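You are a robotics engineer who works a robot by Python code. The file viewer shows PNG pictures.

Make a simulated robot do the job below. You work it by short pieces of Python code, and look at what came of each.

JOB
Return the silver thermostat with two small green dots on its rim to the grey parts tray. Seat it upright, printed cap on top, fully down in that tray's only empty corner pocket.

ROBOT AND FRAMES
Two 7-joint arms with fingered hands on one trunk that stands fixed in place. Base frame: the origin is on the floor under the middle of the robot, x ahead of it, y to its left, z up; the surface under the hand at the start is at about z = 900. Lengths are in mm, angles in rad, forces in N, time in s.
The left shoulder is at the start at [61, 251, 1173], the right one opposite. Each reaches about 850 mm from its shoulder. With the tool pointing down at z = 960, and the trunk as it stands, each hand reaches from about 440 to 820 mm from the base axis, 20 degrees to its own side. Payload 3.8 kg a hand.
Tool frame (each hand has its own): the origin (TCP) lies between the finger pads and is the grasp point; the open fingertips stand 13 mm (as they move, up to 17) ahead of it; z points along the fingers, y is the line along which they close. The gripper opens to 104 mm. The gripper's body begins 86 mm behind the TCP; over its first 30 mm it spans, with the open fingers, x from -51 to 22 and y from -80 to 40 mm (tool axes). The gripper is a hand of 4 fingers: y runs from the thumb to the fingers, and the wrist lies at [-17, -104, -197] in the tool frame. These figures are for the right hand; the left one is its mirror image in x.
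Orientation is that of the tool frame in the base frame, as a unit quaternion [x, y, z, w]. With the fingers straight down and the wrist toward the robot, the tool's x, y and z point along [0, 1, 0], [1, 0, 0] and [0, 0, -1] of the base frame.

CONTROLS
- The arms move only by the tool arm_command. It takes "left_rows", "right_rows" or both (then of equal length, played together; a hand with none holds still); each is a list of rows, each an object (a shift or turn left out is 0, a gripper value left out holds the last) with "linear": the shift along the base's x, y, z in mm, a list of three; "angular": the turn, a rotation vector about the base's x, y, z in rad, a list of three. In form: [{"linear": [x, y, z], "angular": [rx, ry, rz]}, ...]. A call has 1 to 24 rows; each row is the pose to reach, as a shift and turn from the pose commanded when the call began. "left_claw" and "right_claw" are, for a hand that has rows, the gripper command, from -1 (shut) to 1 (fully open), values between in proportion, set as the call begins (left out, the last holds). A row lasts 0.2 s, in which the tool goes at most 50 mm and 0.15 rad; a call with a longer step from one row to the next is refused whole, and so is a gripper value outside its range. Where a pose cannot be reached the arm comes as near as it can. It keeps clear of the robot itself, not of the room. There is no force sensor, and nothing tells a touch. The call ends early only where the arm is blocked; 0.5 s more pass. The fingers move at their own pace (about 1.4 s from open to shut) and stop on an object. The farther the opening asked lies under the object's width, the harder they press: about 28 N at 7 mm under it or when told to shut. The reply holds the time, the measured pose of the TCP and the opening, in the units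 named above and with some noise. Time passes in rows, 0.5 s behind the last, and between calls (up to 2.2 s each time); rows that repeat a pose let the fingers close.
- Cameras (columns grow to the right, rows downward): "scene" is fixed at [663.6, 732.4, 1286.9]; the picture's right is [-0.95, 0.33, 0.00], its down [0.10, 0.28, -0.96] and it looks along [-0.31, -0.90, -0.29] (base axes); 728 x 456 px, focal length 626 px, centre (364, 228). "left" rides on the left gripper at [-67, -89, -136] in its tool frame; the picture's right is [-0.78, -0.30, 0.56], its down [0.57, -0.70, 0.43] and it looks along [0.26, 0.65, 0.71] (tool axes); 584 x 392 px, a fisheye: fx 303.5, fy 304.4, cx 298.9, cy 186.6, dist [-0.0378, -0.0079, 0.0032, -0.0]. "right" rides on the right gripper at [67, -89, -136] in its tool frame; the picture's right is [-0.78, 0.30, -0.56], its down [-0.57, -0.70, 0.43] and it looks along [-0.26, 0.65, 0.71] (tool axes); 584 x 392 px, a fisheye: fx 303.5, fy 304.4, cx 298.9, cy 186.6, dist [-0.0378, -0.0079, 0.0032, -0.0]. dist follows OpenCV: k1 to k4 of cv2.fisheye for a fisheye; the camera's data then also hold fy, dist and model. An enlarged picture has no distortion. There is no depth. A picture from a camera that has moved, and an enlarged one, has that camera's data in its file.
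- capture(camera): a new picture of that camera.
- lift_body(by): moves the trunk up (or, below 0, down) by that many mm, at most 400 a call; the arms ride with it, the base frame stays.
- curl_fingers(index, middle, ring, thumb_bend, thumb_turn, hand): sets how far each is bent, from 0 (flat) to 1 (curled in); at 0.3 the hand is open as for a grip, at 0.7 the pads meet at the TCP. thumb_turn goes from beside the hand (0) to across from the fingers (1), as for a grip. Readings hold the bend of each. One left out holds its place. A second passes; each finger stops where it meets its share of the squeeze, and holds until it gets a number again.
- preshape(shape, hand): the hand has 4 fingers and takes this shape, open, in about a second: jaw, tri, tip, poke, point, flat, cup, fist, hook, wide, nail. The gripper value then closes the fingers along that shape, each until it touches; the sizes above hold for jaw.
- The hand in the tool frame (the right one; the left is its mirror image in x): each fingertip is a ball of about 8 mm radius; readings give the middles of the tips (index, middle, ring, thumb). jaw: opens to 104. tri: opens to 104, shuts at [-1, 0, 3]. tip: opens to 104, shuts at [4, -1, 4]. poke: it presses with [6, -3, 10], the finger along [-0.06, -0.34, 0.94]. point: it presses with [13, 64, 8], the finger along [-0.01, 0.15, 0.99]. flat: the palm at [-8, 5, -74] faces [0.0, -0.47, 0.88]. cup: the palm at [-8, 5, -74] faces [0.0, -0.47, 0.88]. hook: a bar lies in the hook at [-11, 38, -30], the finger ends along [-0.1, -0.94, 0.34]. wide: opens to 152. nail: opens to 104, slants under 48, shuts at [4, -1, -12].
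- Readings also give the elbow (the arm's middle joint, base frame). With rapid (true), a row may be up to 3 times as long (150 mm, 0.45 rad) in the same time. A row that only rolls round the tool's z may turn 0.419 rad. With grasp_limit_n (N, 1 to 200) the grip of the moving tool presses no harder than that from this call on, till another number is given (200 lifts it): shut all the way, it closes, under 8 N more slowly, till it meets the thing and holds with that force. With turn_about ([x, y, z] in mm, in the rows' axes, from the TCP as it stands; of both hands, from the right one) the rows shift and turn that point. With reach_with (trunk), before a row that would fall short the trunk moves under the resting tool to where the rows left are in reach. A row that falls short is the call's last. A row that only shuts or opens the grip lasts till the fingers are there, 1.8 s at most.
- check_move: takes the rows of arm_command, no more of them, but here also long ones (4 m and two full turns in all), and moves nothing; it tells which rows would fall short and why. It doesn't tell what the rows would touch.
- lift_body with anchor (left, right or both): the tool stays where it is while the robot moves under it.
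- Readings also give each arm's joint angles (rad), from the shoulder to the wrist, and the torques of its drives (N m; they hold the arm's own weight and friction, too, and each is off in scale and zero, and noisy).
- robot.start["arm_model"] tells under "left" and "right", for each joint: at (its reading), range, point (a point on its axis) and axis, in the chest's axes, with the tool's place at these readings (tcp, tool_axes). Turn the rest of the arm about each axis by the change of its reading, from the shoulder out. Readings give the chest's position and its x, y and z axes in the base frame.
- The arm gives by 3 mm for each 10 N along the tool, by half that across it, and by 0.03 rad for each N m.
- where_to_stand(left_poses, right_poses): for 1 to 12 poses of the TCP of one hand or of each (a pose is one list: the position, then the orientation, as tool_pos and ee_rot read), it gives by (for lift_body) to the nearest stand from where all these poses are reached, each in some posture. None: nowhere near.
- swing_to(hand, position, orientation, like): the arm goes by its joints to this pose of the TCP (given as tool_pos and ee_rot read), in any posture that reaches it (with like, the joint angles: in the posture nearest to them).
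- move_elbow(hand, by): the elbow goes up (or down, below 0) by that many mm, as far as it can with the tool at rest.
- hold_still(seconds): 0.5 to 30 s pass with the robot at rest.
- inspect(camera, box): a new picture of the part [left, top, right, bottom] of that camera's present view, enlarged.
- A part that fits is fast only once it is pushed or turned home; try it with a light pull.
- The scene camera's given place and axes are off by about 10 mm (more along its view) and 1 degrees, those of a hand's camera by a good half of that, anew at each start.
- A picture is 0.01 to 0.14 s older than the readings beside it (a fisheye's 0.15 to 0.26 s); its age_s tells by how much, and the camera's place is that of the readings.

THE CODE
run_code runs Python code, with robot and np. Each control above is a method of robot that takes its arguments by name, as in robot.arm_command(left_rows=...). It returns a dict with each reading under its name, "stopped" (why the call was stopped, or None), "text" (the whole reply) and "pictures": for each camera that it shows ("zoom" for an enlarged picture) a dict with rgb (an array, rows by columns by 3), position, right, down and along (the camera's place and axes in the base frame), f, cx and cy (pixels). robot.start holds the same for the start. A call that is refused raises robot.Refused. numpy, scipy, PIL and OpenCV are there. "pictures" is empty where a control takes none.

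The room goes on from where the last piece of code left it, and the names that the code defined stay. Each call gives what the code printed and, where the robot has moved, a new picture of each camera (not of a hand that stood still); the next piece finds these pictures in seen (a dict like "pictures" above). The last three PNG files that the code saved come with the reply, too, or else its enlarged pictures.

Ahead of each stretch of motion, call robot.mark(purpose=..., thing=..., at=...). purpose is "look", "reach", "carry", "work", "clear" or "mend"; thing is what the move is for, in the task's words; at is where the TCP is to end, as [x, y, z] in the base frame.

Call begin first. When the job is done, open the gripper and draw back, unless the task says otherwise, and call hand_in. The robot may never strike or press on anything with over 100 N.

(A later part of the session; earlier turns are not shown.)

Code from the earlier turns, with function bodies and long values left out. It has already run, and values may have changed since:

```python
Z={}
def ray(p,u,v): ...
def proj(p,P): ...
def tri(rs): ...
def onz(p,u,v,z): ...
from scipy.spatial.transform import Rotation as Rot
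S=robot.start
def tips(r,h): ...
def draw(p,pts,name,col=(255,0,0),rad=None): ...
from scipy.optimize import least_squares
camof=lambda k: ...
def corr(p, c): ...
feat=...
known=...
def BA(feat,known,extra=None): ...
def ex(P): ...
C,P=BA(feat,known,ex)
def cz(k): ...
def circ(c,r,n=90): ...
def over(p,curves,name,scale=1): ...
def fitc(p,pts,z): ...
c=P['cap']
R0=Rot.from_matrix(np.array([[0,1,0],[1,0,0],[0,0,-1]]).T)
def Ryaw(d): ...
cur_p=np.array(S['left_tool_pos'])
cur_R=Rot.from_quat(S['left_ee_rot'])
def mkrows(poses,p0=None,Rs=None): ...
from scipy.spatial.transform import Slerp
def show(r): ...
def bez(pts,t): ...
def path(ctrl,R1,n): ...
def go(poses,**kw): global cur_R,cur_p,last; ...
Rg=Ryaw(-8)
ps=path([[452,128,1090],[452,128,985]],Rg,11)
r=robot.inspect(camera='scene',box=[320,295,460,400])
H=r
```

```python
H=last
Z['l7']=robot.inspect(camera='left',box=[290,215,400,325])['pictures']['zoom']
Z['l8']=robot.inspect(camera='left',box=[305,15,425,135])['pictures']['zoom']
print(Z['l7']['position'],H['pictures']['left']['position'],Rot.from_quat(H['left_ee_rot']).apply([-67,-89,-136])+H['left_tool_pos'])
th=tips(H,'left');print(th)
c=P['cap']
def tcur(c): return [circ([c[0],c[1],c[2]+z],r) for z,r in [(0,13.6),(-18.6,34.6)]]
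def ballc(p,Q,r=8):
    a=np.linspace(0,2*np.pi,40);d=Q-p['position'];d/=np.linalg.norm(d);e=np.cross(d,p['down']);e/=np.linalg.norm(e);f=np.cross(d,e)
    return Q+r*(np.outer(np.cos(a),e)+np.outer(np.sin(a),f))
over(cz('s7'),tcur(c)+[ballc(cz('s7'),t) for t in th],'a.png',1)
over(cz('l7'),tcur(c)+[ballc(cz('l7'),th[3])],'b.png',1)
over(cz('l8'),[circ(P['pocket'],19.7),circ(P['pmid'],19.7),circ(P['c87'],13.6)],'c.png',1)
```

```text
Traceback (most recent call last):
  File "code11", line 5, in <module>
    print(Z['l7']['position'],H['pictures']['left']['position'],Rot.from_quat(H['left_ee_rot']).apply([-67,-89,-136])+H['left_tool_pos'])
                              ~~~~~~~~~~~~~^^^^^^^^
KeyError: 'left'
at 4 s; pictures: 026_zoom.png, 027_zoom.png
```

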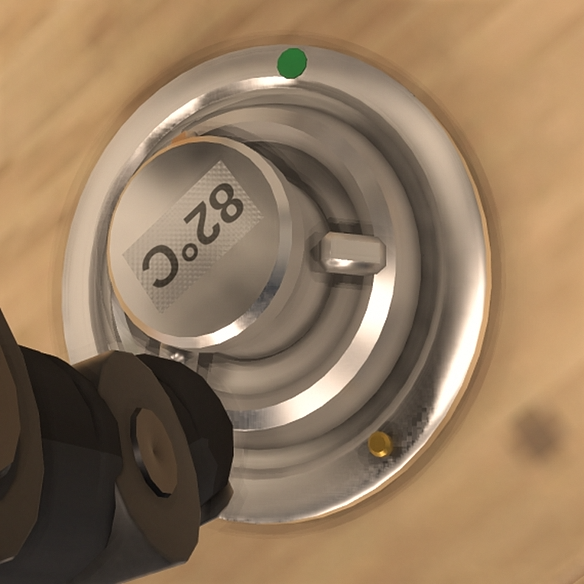

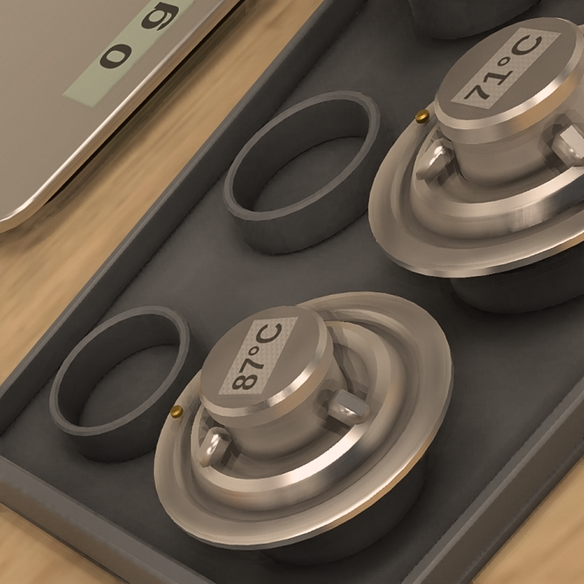

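```python
print(Z['l7']['position'],seen['left']['position'] if 'left' in seen else None,Rot.from_quat(H['left_ee_rot']).apply([-67,-89,-136])+H['left_tool_pos'])
th=tips(H,'left');print(th)
def tcur(c): return [circ([c[0],c[1],c[2]+z],r) for z,r in [(0,13.6),(-18.6,34.6)]]
def ballc(p,Q,r=8):
    a=np.linspace(0,2*np.pi,40);d=Q-p['position'];d/=np.linalg.norm(d);e=np.cross(d,p['down']);e/=np.linalg.norm(e);f=np.cross(d,e)
    return Q+r*(np.outer(np.cos(a),e)+np.outer(np.sin(a),f))
feat['cap']+=[('l7',195,241)]
feat['dot1']+=[('l7',292,63)]
feat['brass']+=[('l7',380,444)]
feat['pocket']+=[('l8',120,370)]
feat['pmid']+=[('l8',302,156)]
feat['b87']+=[('l8',177,411)]
feat['b71']+=[('l8',421,117)]
feat['c87']+=[('l8',260,355)]
feat['c71']+=[('l8',503,68)]
feat['dot1']=[f for f in feat['dot1']]
known2=known+[('s7',226,145,th[1],1.),('s7',461,106,th[3],1.)]
C,P=BA(feat,known2,ex)
c=P['cap']
over(cz('s7'),tcur(c)+[ballc(cz('s7'),t) for t in th],'a.png',1)
over(cz('l7'),tcur(c)+[ballc(cz('l7'),th[3])],'b.png',1)
over(cz('l8'),[circ(P['pocket'],19.7),circ(P['pmid'],19.7),circ(P['c87'],13.6)],'c.png',1)
```

```text
[ 352.2   73.3 1123.2] [ 352.2   73.3 1123.2] [ 352.93705724   73.37611645 1123.92845658]
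[[ 483.35330969  112.7982175   983.76541207]
 [ 485.80738564  134.06456575  984.12588882]
 [ 447.60802228  157.78435091 1041.88530737]
 [ 416.04273674  132.98516375  985.90876706]]
cost 50.426180222673395 maxres 4.070445180365823
scene [-17.2   1.4 -28.3] [ 0.0101 -0.0043 -0.0149]
left [-3.4 -1.4  8.7] [-0.0013  0.0077  0.0069]
right [ 1.6 -3.3 -2.1] [-0.0068 -0.0119 -0.0123]
cap [450.8 128.7 947.9] [0.6 0.7 0.7]
dot1 [473.1 105.2 929.1] [0.6 0.7 0.7]
dot2 [429.3 151.4 929.1] [0.7 0.8 0.7]
brass [419.7 126.8 930.8] [0.6 0.7 0.8]
pocket [632.1  25.6 918.3] [0.7 0.7 0.6]
pmid [643.5 -51.5 918.4] [0.7 0.8 0.6]
b87 [581.6  29.1 934.7] [0.6 0.6 0.6]
b71 [596.7 -61.  934.7] [0.7 0.8 0.6]
b82 [ 674.5 -103.2  934.6] [0.7 1.1 0.7]
b82b [ 606.  -152.3  934.7] [0.7 1.1 0.7]
c87 [553.9  14.2 952.2] [0.6 0.6 0.6]
c71 [565.8 -63.4 952.4] [0.6 0.7 0.6]
c82 [ 655.4 -130.1  951.9] [0.7 0.9 0.6]
T [ 764.  -125.1  920.9] [0.9 1.2 0.9]
at 4 s; pictures: a.png, b.png, c.png
```

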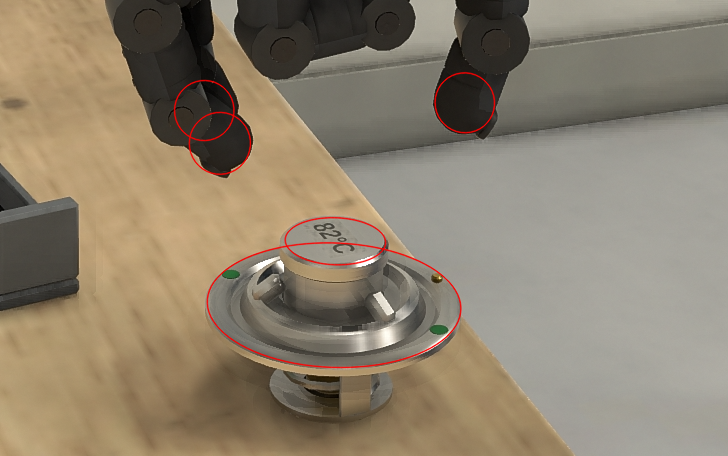

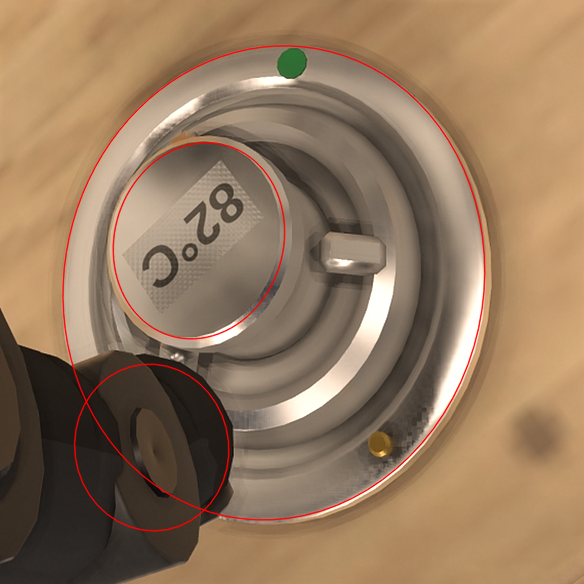

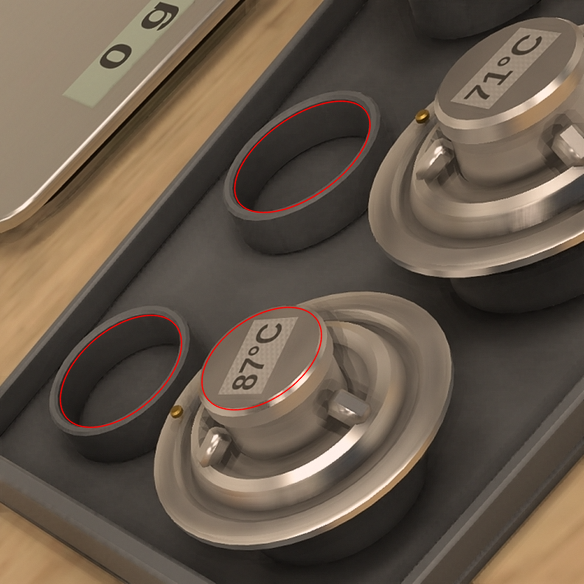

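```python
robot.mark(purpose='reach',thing='silver thermostat with two green dots',at=[451.4,128,947.5])
r=go(path([[452.4,128.4,946]],Rg,5))
Z['s8']=robot.inspect(camera='scene',box=[325,320,445,400])['pictures']['zoom']
Z['l9']=robot.inspect(camera='left',box=[255,170,385,320])['pictures']['zoom']
th=tips(last,'left');print(th)
over(cz('s8'),tcur(P['cap'])+[ballc(cz('s8'),t) for t in th],'a.png',1)
over(cz('l9'),tcur(P['cap'])+[ballc(cz('l9'),t) for t in th[[0,1,3]]],'b.png',1)
```

```text
{'stopped': None, 'time': 5.6, 'left_tool_pos': [449.4, 128.1, 946.3], 'left_ee_rot': [0.756, 0.655, 0.002, -0.002], 'left_gripper_width': 51.1, 'left_fingertips': [[-9.8, 34.5, 4.3], [11.6, 33.9, 4.0], [29.8, -7.3, -53.7], [0.6, -35.0, 2.2]], 'left_bend': [0.5, 0.5, 0.95, 0.51, 1.0], 'left_joint angles': [1.346, 0.754, -1.323, 2.33, 0.768, -1.606, 1.318], 'left_joint torques': [13.98, 1.31, 4.93, 2.3, -0.57, 0.31, -0.01]}
[[ 482.15418827  113.51049153  941.93085894]
 [ 484.60818534  134.77573781  942.35180932]
 [ 446.39715522  158.33253479 1000.17018437]
 [ 414.84317823  133.69133153  944.11755161]]
at 6 s; pictures: scene, left, a.png, b.png
```

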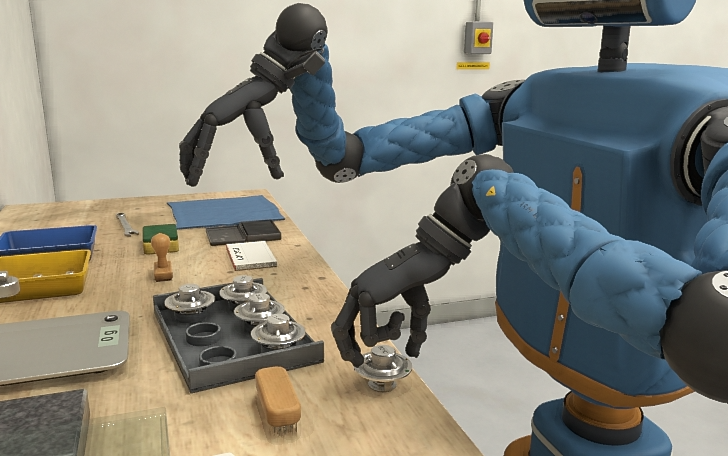

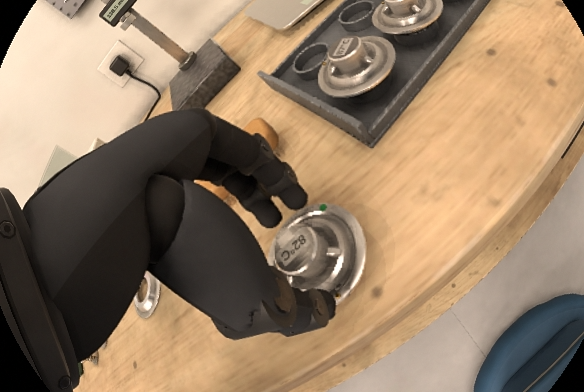

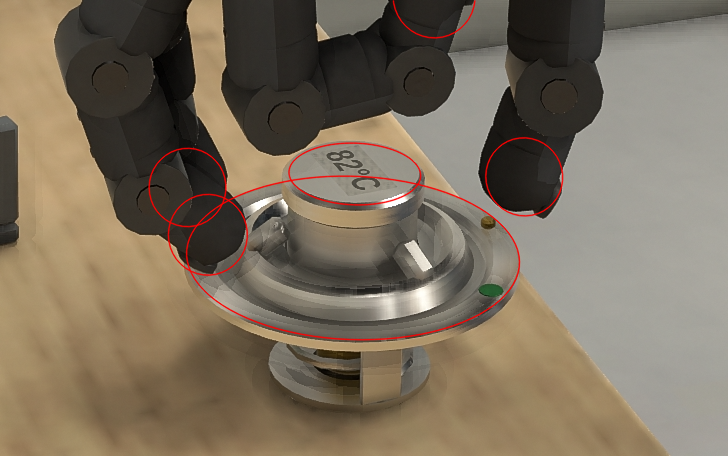

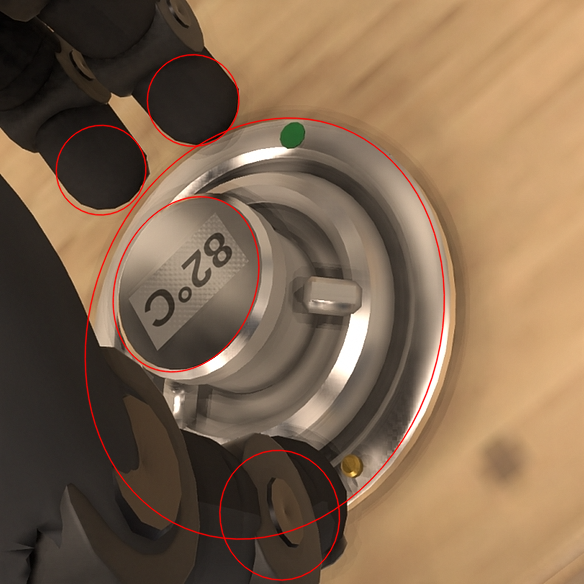

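```python
tgt=cur_p+[1.6,-0.2,1.0]
r=go([(tgt,Rg)]*4,left_claw=-1,grasp_limit_n=14)
Z['s9']=robot.inspect(camera='scene',box=[325,320,445,400])['pictures']['zoom']
Z['l10']=robot.inspect(camera='left',box=[255,170,385,320])['pictures']['zoom']
th=tips(last,'left');print(th)
over(cz('s9'),tcur(P['cap'])+[ballc(cz('s9'),t) for t in th],'a.png',1)
over(cz('l10'),tcur(P['cap'])+[ballc(cz('l10'),t) for t in th[[0,1,3]]],'b.png',1)
```

```text
{'stopped': None, 'time': 6.9, 'left_tool_pos': [452.3, 127.1, 947.8], 'left_ee_rot': [0.756, 0.655, 0.001, -0.001], 'left_gripper_width': 23.0, 'left_fingertips': [[-7.5, 17.9, 4.3], [10.7, 18.3, 4.1], [29.8, -7.3, -53.7], [-0.6, -22.8, 3.0]], 'left_bend': [0.62, 0.62, 0.95, 0.6, 1.0], 'left_joint angles': [1.347, 0.752, -1.319, 2.323, 0.771, -1.604, 1.312], 'left_joint torques': [14.27, 1.34, 5.05, 2.17, -0.39, 0.21, -0.06]}
[[ 468.95014187  117.13911068  943.47525033]
 [ 471.93826416  135.09594778  943.72650028]
 [ 449.30802228  157.48435091 1001.58530737]
 [ 429.6475991   129.76200329  944.80292275]]
at 7 s; pictures: scene, left, a.png, b.png
```

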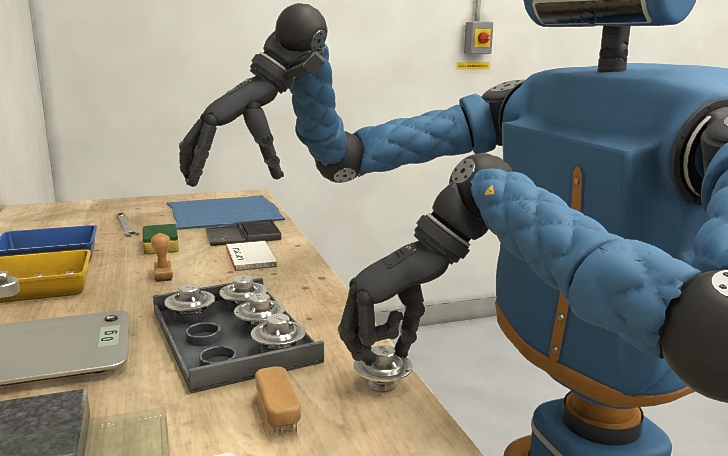

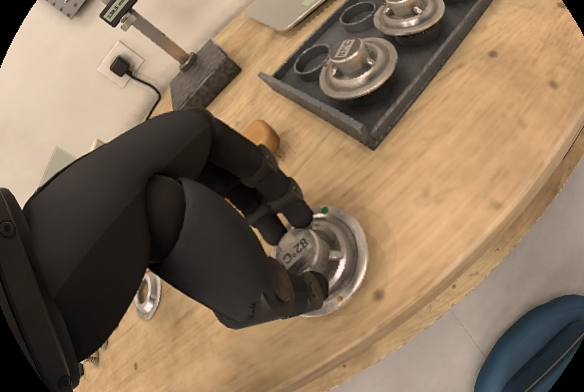

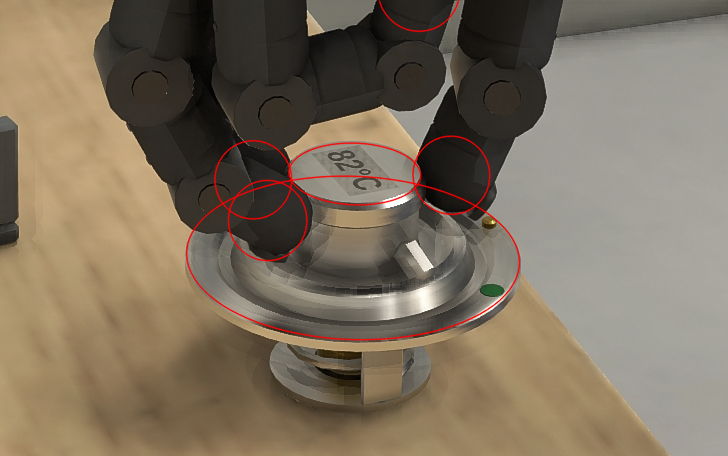

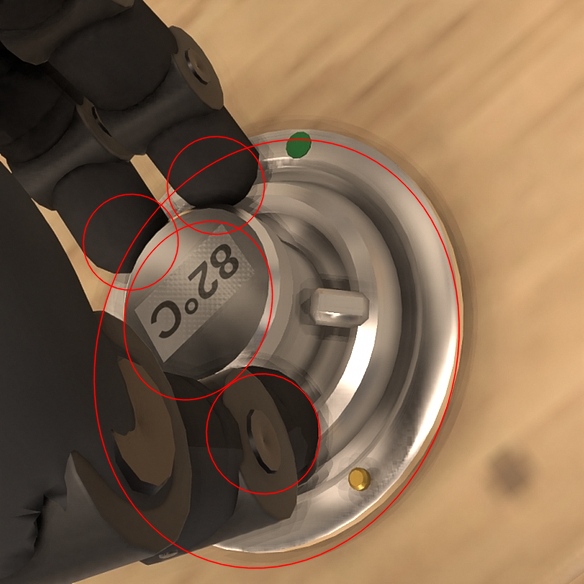

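```python
Rp=Ryaw(-20)
ps=path([cur_p+[0,0,95],[634,26,1065],[634,25.5,982]],Rp,13)
for p_,_ in ps: print(p_.round(),end=' ')
ck=robot.check_move(left_rows=mkrows(ps));print(ck['text'])
assert 'every row is in reach' in ck['text']
robot.mark(purpose='carry',thing='silver thermostat with two green dots',at=[633,25.5,953])
r=go(ps)
Z['s10']=robot.inspect(camera='scene',box=[150,285,290,385])['pictures']['zoom']
Z['l11']=robot.inspect(camera='left',box=[255,170,405,340])['pictures']['zoom']
Z['r5']=robot.inspect(camera='right',box=[60,120,180,240])['pictures']['zoom']
```

```text
[454. 128. 951.] [456. 127. 963.] [462. 124. 980.] [476. 116. 999.] [ 497.  104. 1015.] [ 523.   89. 1026.] [ 552.   73. 1032.] [ 580.   57. 1032.] [ 604.   43. 1026.] [ 623.   32. 1013.] [632.  27. 997.] [634.  26. 986.] [634.  26. 982.] every row is in reach
left fingertips at the last pose, as now bent (base frame): [[646.0, 11.0, 980.0], [652.0, 28.0, 980.0], [635.0, 55.0, 1037.0], [610.0, 32.0, 980.0]]
{'stopped': None, 'time': 9.8, 'left_tool_pos': [631.9, 24.6, 984.4], 'left_ee_rot': [0.819, 0.574, 0.001, 0.001], 'left_gripper_width': 21.3, 'left_fingertips': [[-8.3, 17.0, 4.3], [10.9, 17.0, 4.2], [30.1, -4.6, -64.0], [-0.1, -20.5, 1.5]], 'left_bend': [0.63, 0.63, 1.0, 0.6, 1.0], 'left_joint angles': [1.515, 0.311, -1.29, 1.447, 0.937, -1.295, 0.766], 'left_joint torques': [20.06, -0.07, 6.17, 2.79, -0.42, 0.78, 0.01]}
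at 10 s; pictures: scene, left, 038_zoom.png, 039_zoom.png, 040_zoom.png
```

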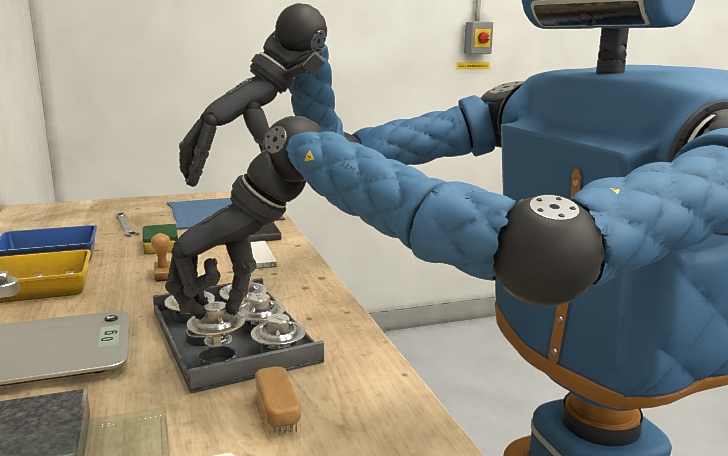

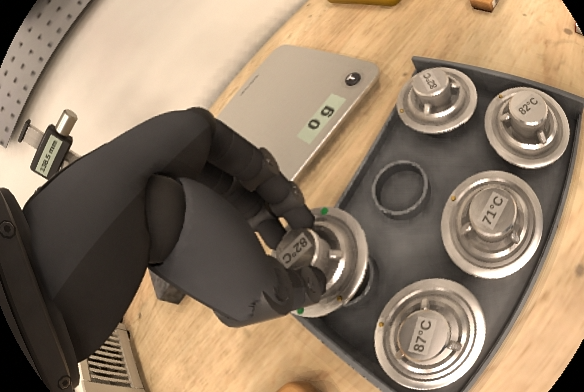

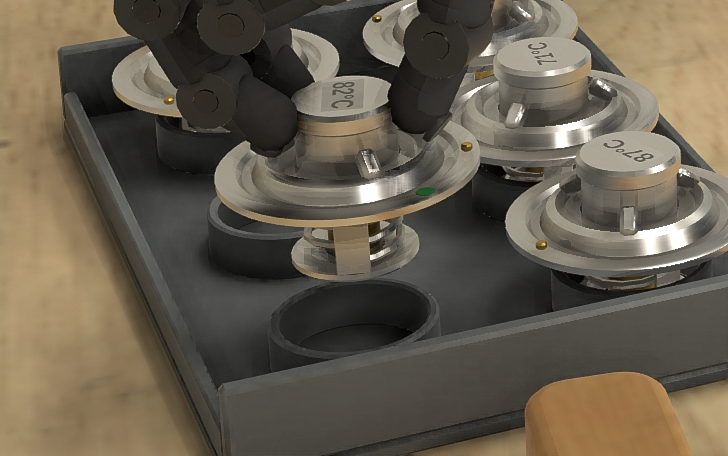

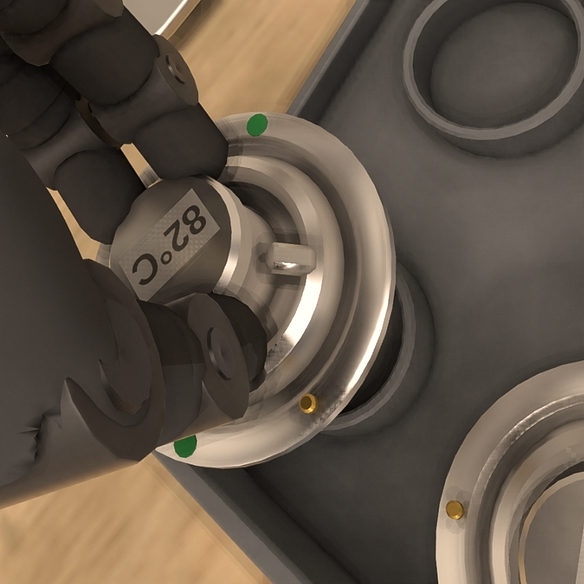

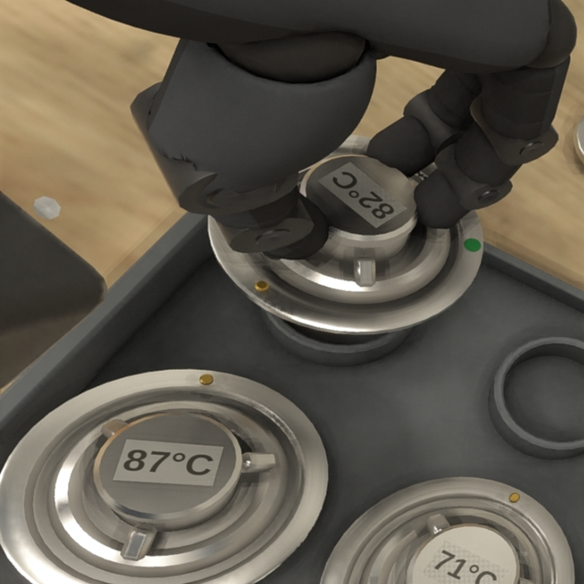

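```python
Z['s11']=robot.inspect(camera='scene',box=[175,300,260,372])['pictures']['zoom']
Z['l12']=robot.inspect(camera='left',box=[345,70,545,290])['pictures']['zoom']
model={k:P[k]-P['cap'] for k in('cap','dot1','dot2','brass')}
def fitpose(obs,stat,circs,x0,ringobs=[]):
    keys=sorted({o[0] for o in obs+stat+circs+ringobs})
    def res(x):
        T=x[:3];R=Rot.from_rotvec(x[3:6]);r=[]
        cam={}
        for i,k in enumerate(keys):
            d=x[6+6*i:12+6*i];cam[k]=corr(cz(k),d)
            r+=list(d/[.7,.7,.7,.002,.002,.002])
        for k,n,u,v in obs:
            o,d=ray(cam[k],u,v);r+=list(np.cross(T+R.apply(model[n])-o,d)/(.6 if n=='cap' else .3))
        for k,n,u,v in stat:
            o,d=ray(cam[k],u,v);r+=list(np.cross(P[n]-o,d)/.3)
        for k,z,rad,u,v in circs:
            uv=proj(cam[k],T+R.apply(circ([0,0,z],rad,720)))
            sc=np.linalg.norm(T-cam[k]['position'])/cam[k]['f']
            r.append(np.min(np.linalg.norm(uv-[u,v],axis=1))*sc/.4)
        for k,n,rad,u,v in ringobs:
            q=onz(cam[k],u,v,P[n][2]);o,d=ray(cam[k],u,v);q=o+d*(P[n][2]-o[2])/d[2]
            r.append((np.linalg.norm(q[:2]-P[n][:2])-rad)/.3)
        return np.array(r)
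    s=least_squares(res,np.r_[x0,np.zeros(6*len(keys))],x_scale=np.r_[[1,1,1,.02,.02,.02],[1,1,1,.002,.002,.002]*len(keys)])
    T=s.x[:3];R=Rot.from_rotvec(s.x[3:6])
    print('cost',round(s.cost,1),'cap',T.round(1),'axis',R.apply([0,0,1]).round(3),'foot',(T+R.apply([0,0,-46.3])).round(1),'pocket',P['pocket'].round(1))
    return T,R,{k:corr(cz(k),s.x[6+6*i:12+6*i]) for i,k in enumerate(keys)}
obs=[('s10','dot2',426,191),('s10','brass',467,147),('s10','cap',343,95),('l11','dot1',257,125),('l11','dot2',185,445),('l11','brass',309,404),('r5','dot1',472,245),('r5','brass',261,286),('r5','cap',361,194)]
stat=[('s10','b87',541,244),('s10','b82',169,100),('s10','b82b',377,18),('s10','pocket',354,315),('l11','b87',455,510),('r5','b87',206,379),('r5','b71',515,497),('r5','c87',168,464)]
ring=[('l11','pmid',22.7,403,62),('l11','pmid',22.7,490,141),('l11','pocket',22.7,415,320),('l11','pocket',22.7,365,412)]
T,R,cam=fitpose(obs,stat,[],[632,25,984,0,0,-.2],ring)
def objc(T,R): return [T+R.apply(circ([0,0,z],r)) for z,r in[(0,13.6),(-18.6,34.6),(-44.3,17.2)]]
pk=[circ(P['pocket'],19.7),circ(P['pocket'],22.7),circ(P['pmid'],22.7)]
over(cz('s11'),objc(T,R)+pk,'a.png',1.5)
over(cam['l11'],objc(T,R)+pk,'b.png',1.5)
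over(cam['r5'],objc(T,R)+pk,'c.png',1.5)
```

```text
cost 35.7 cap [631.9  24.6 983.4] axis [ 0.006 -0.02   1.   ] foot [631.6  25.6 937.1] pocket [632.1  25.6 918.3]
at 10 s; pictures: a.png, b.png, c.png
```

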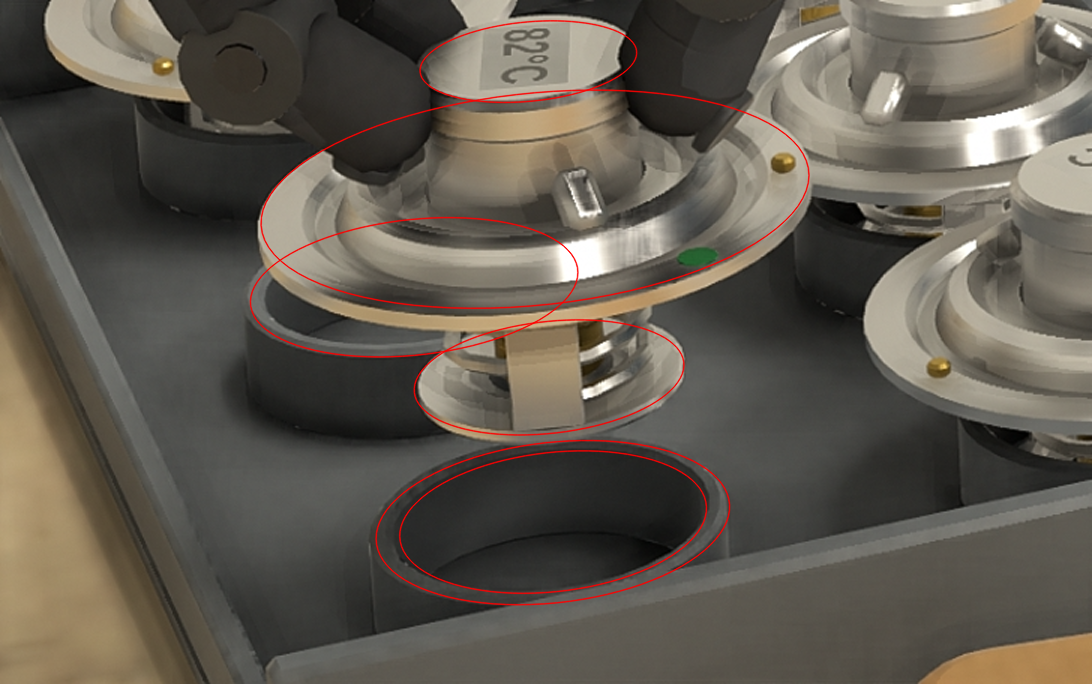

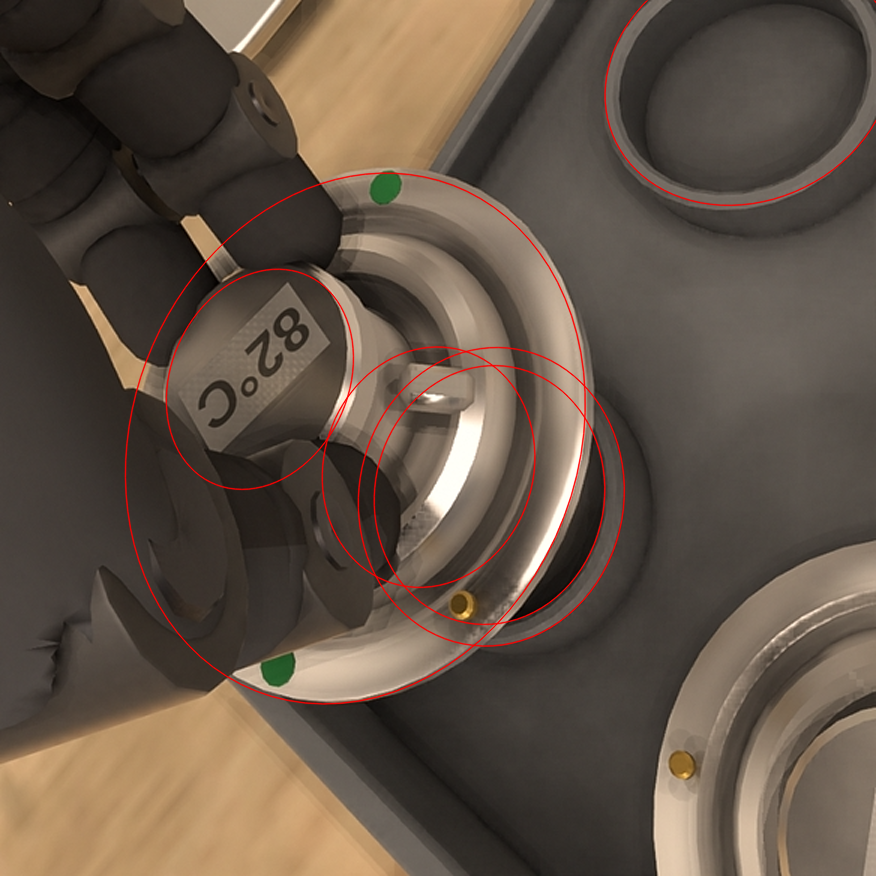

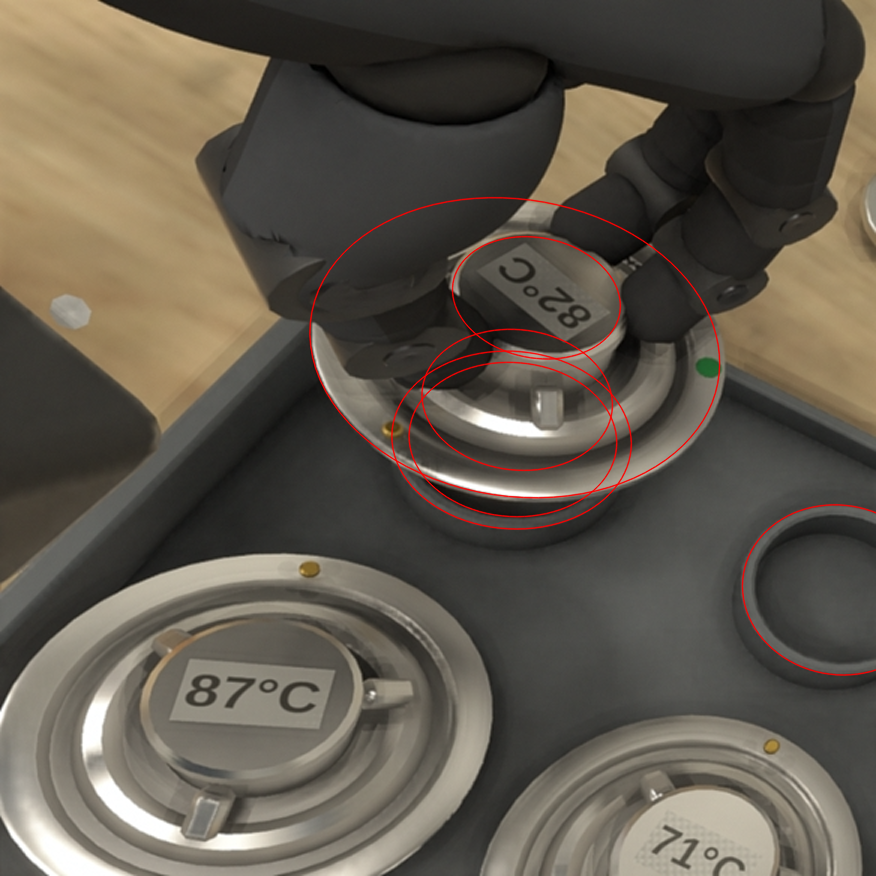

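```python
r=go(path([cur_p+[0.9,0,-30.5]],Rp,8))
Z['s12']=robot.inspect(camera='scene',box=[160,290,320,390])['pictures']['zoom']
Z['l13']=robot.inspect(camera='left',box=[255,170,405,340])['pictures']['zoom']
Z['r6']=robot.inspect(camera='right',box=[60,120,180,240])['pictures']['zoom']
Tw=np.array([*P['pocket'][:2],952.2])
over(cz('s12'),objc(Tw,Rot.identity())[:2]+pk[1:2]+objc(P['c87'],Rot.identity())[:2],'a.png',1.5)
over(cz('l13'),objc(Tw,Rot.identity())[:2]+pk[2:],'b.png',1)
over(cz('r6'),objc(Tw,Rot.identity())[:2]+pk[2:]+objc(P['c87'],Rot.identity())[:2],'c.png',1)
```

```text
{'stopped': None, 'time': 11.6, 'left_tool_pos': [632.7, 22.4, 952.5], 'left_ee_rot': [0.819, 0.574, 0.001, 0.001], 'left_gripper_width': 21.3, 'left_fingertips': [[-8.3, 17.0, 4.3], [10.9, 17.0, 4.2], [30.1, -4.6, -64.0], [-0.1, -20.5, 1.5]], 'left_bend': [0.63, 0.63, 1.0, 0.6, 1.0], 'left_joint angles': [1.463, 0.311, -1.309, 1.44, 0.89, -1.25, 0.775], 'left_joint torques': [20.33, -0.93, 5.91, 2.76, -0.29, 0.6, -0.01]}
at 12 s; pictures: scene, left, a.png, b.png, c.png
```

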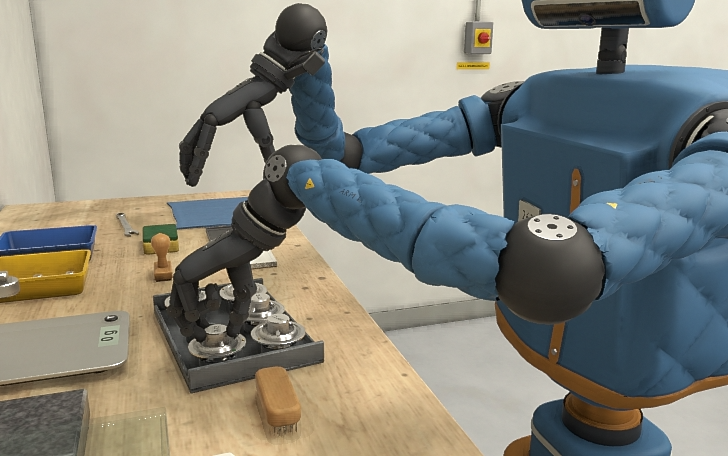

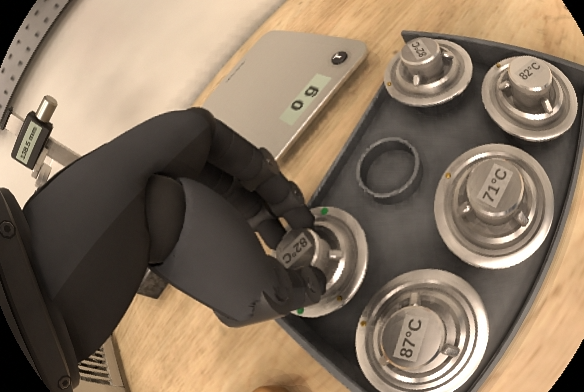

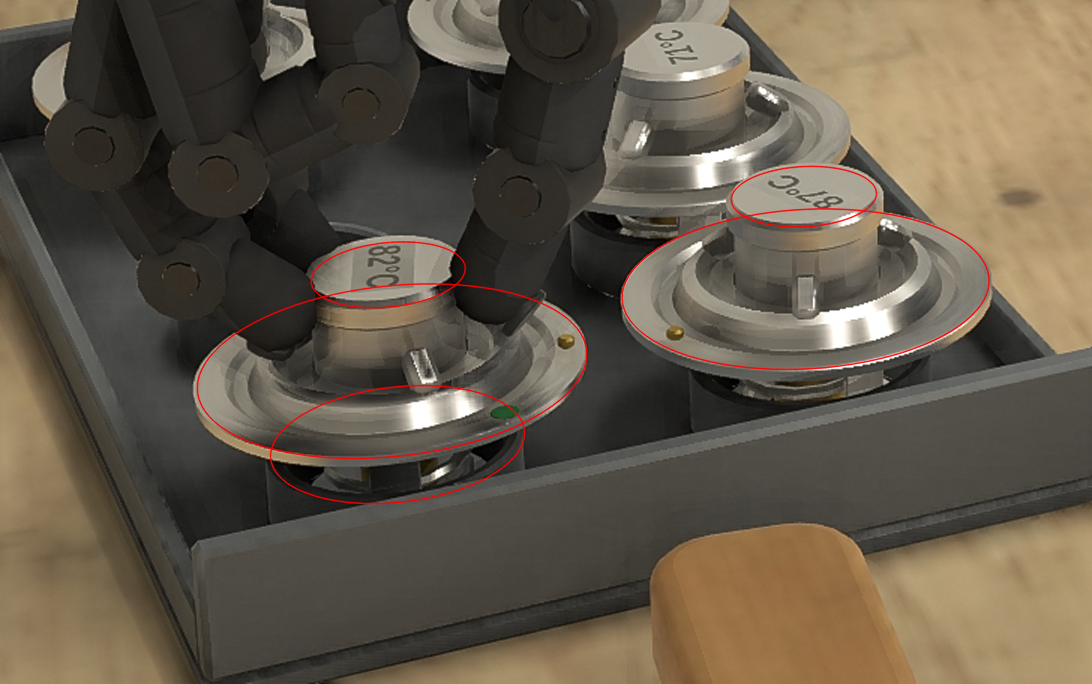

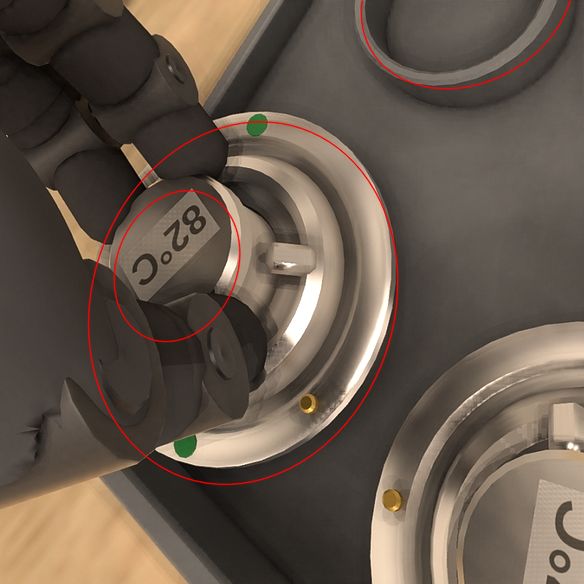

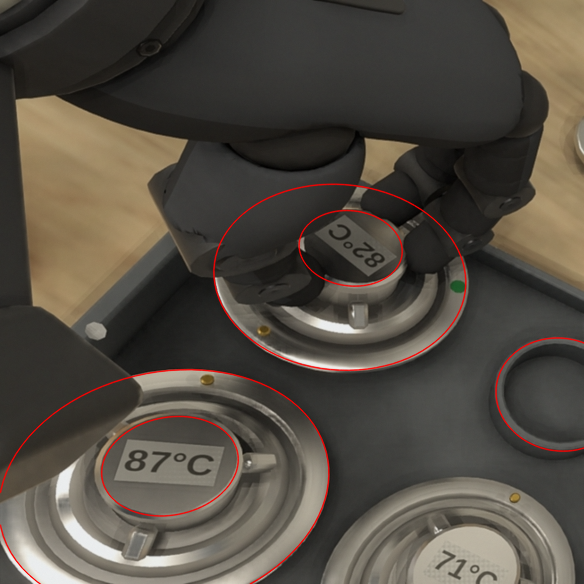

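```python
robot.mark(purpose='clear',thing='silver thermostat with two green dots',at=[590,95,1070])
ps=[(cur_p.copy(),Rp)]*3+path([cur_p+[0,0,85],[590,95,1070]],Rp,8)
r=go(ps,left_claw=0.15)
Z['s13']=robot.inspect(camera='scene',box=[160,290,320,390])['pictures']['zoom']
Z['r7']=robot.inspect(camera='right',box=[60,120,180,240])['pictures']['zoom']
Z['l14']=robot.inspect(camera='left',box=[310,80,500,290])['pictures']['zoom']
```

```text
{'stopped': None, 'time': 15.4, 'left_tool_pos': [588.8, 92.2, 1072.1], 'left_ee_rot': [0.82, 0.573, 0.0, 0.002], 'left_gripper_width': 59.6, 'left_fingertips': [[-9.3, 37.4, 3.6], [10.8, 37.3, 4.2], [30.0, -7.4, -54.4], [0.2, -38.9, 3.5]], 'left_bend': [0.47, 0.47, 0.95, 0.47, 1.0], 'left_joint angles': [1.611, 0.524, -1.171, 1.702, 1.098, -1.466, 0.747], 'left_joint torques': [18.91, 0.06, 6.03, 1.31, -0.25, 0.53, -0.08]}
at 15 s; pictures: scene, left, 050_zoom.png, 051_zoom.png, 052_zoom.png
```

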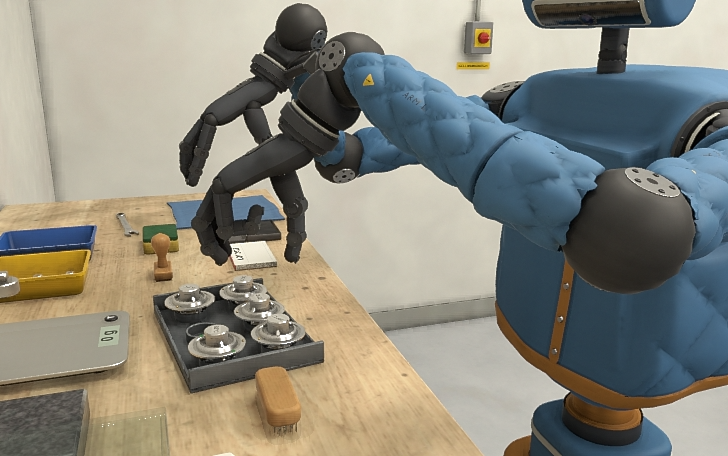

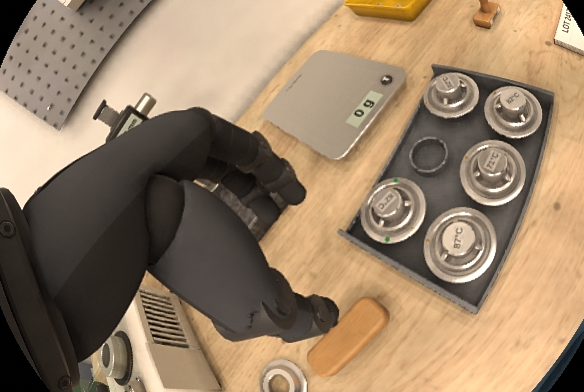

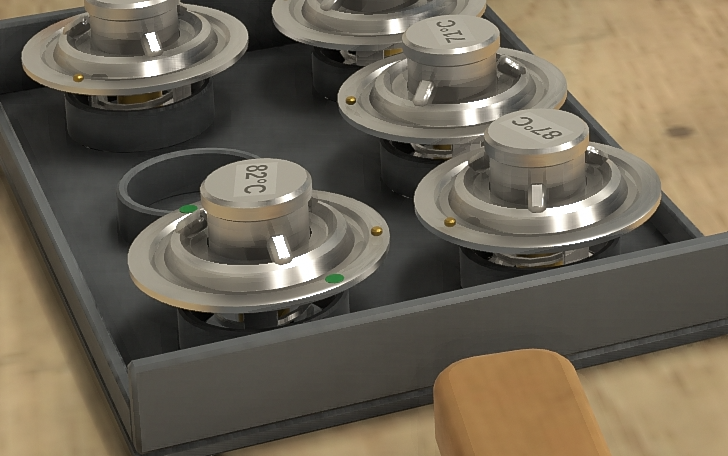

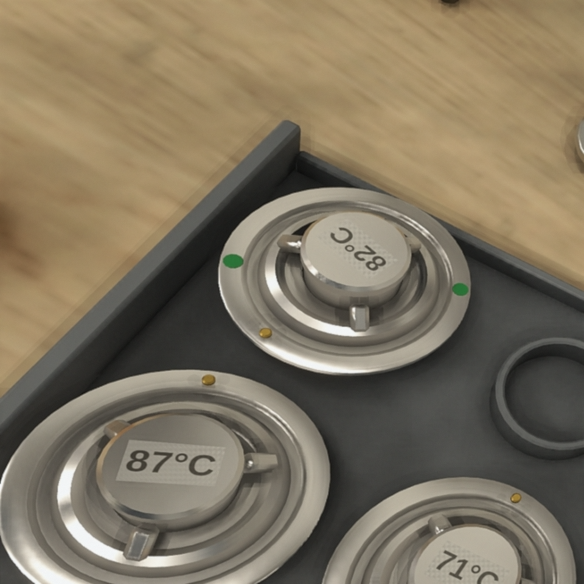

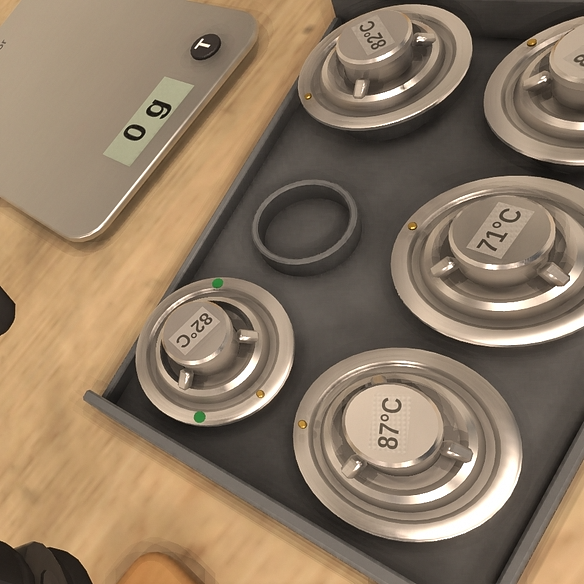

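```python
F={'dot1':[('s13',188,208),('r7',460,289),('l14',218,283)],'dot2':[('s13',334,278),('r7',233,261),('l14',200,417)],
'brass':[('s13',377,231),('r7',265,332),('l14',260,394)],'b87':[('s13',450,222),('r7',208,380),('l14',302,424)],
'b71':[('s13',350,100),('r7',516,497),('l14',413,226)],'cap':[('s13',256,179),('r7',357,250),('l14',193,331)],'c87':[('s13',536,128),('r7',171,464),('l14',391,423)]}
for n,o in F.items(): print(n,tri([ray(cz(k),u,v) for k,u,v in o]))
```

```text
dot1 (array([649.3,  -1.8, 933.5]), [0.8, 0.9, 1.2])
dot2 (array([615.8,  52.1, 933.6]), [0.7, 1.1, 1.3])
brass (array([601.5,  29.9, 934.7]), [0.5, 1.0, 1.3])
b87 (array([581.4,  30.4, 934.7]), [0.6, 1.1, 1.3])
b71 (array([596.6, -60.2, 934.7]), [0.8, 0.7, 1.3])
cap (array([632.6,  25.4, 952.5]), [0.7, 1.4, 1.5])
c87 (array([553.7,  15.5, 952.9]), [0.7, 0.9, 1.3])
at 15 s; pictures: none, as the robot has not moved
```

Request:
hand_in()

```text
Handed in.
```

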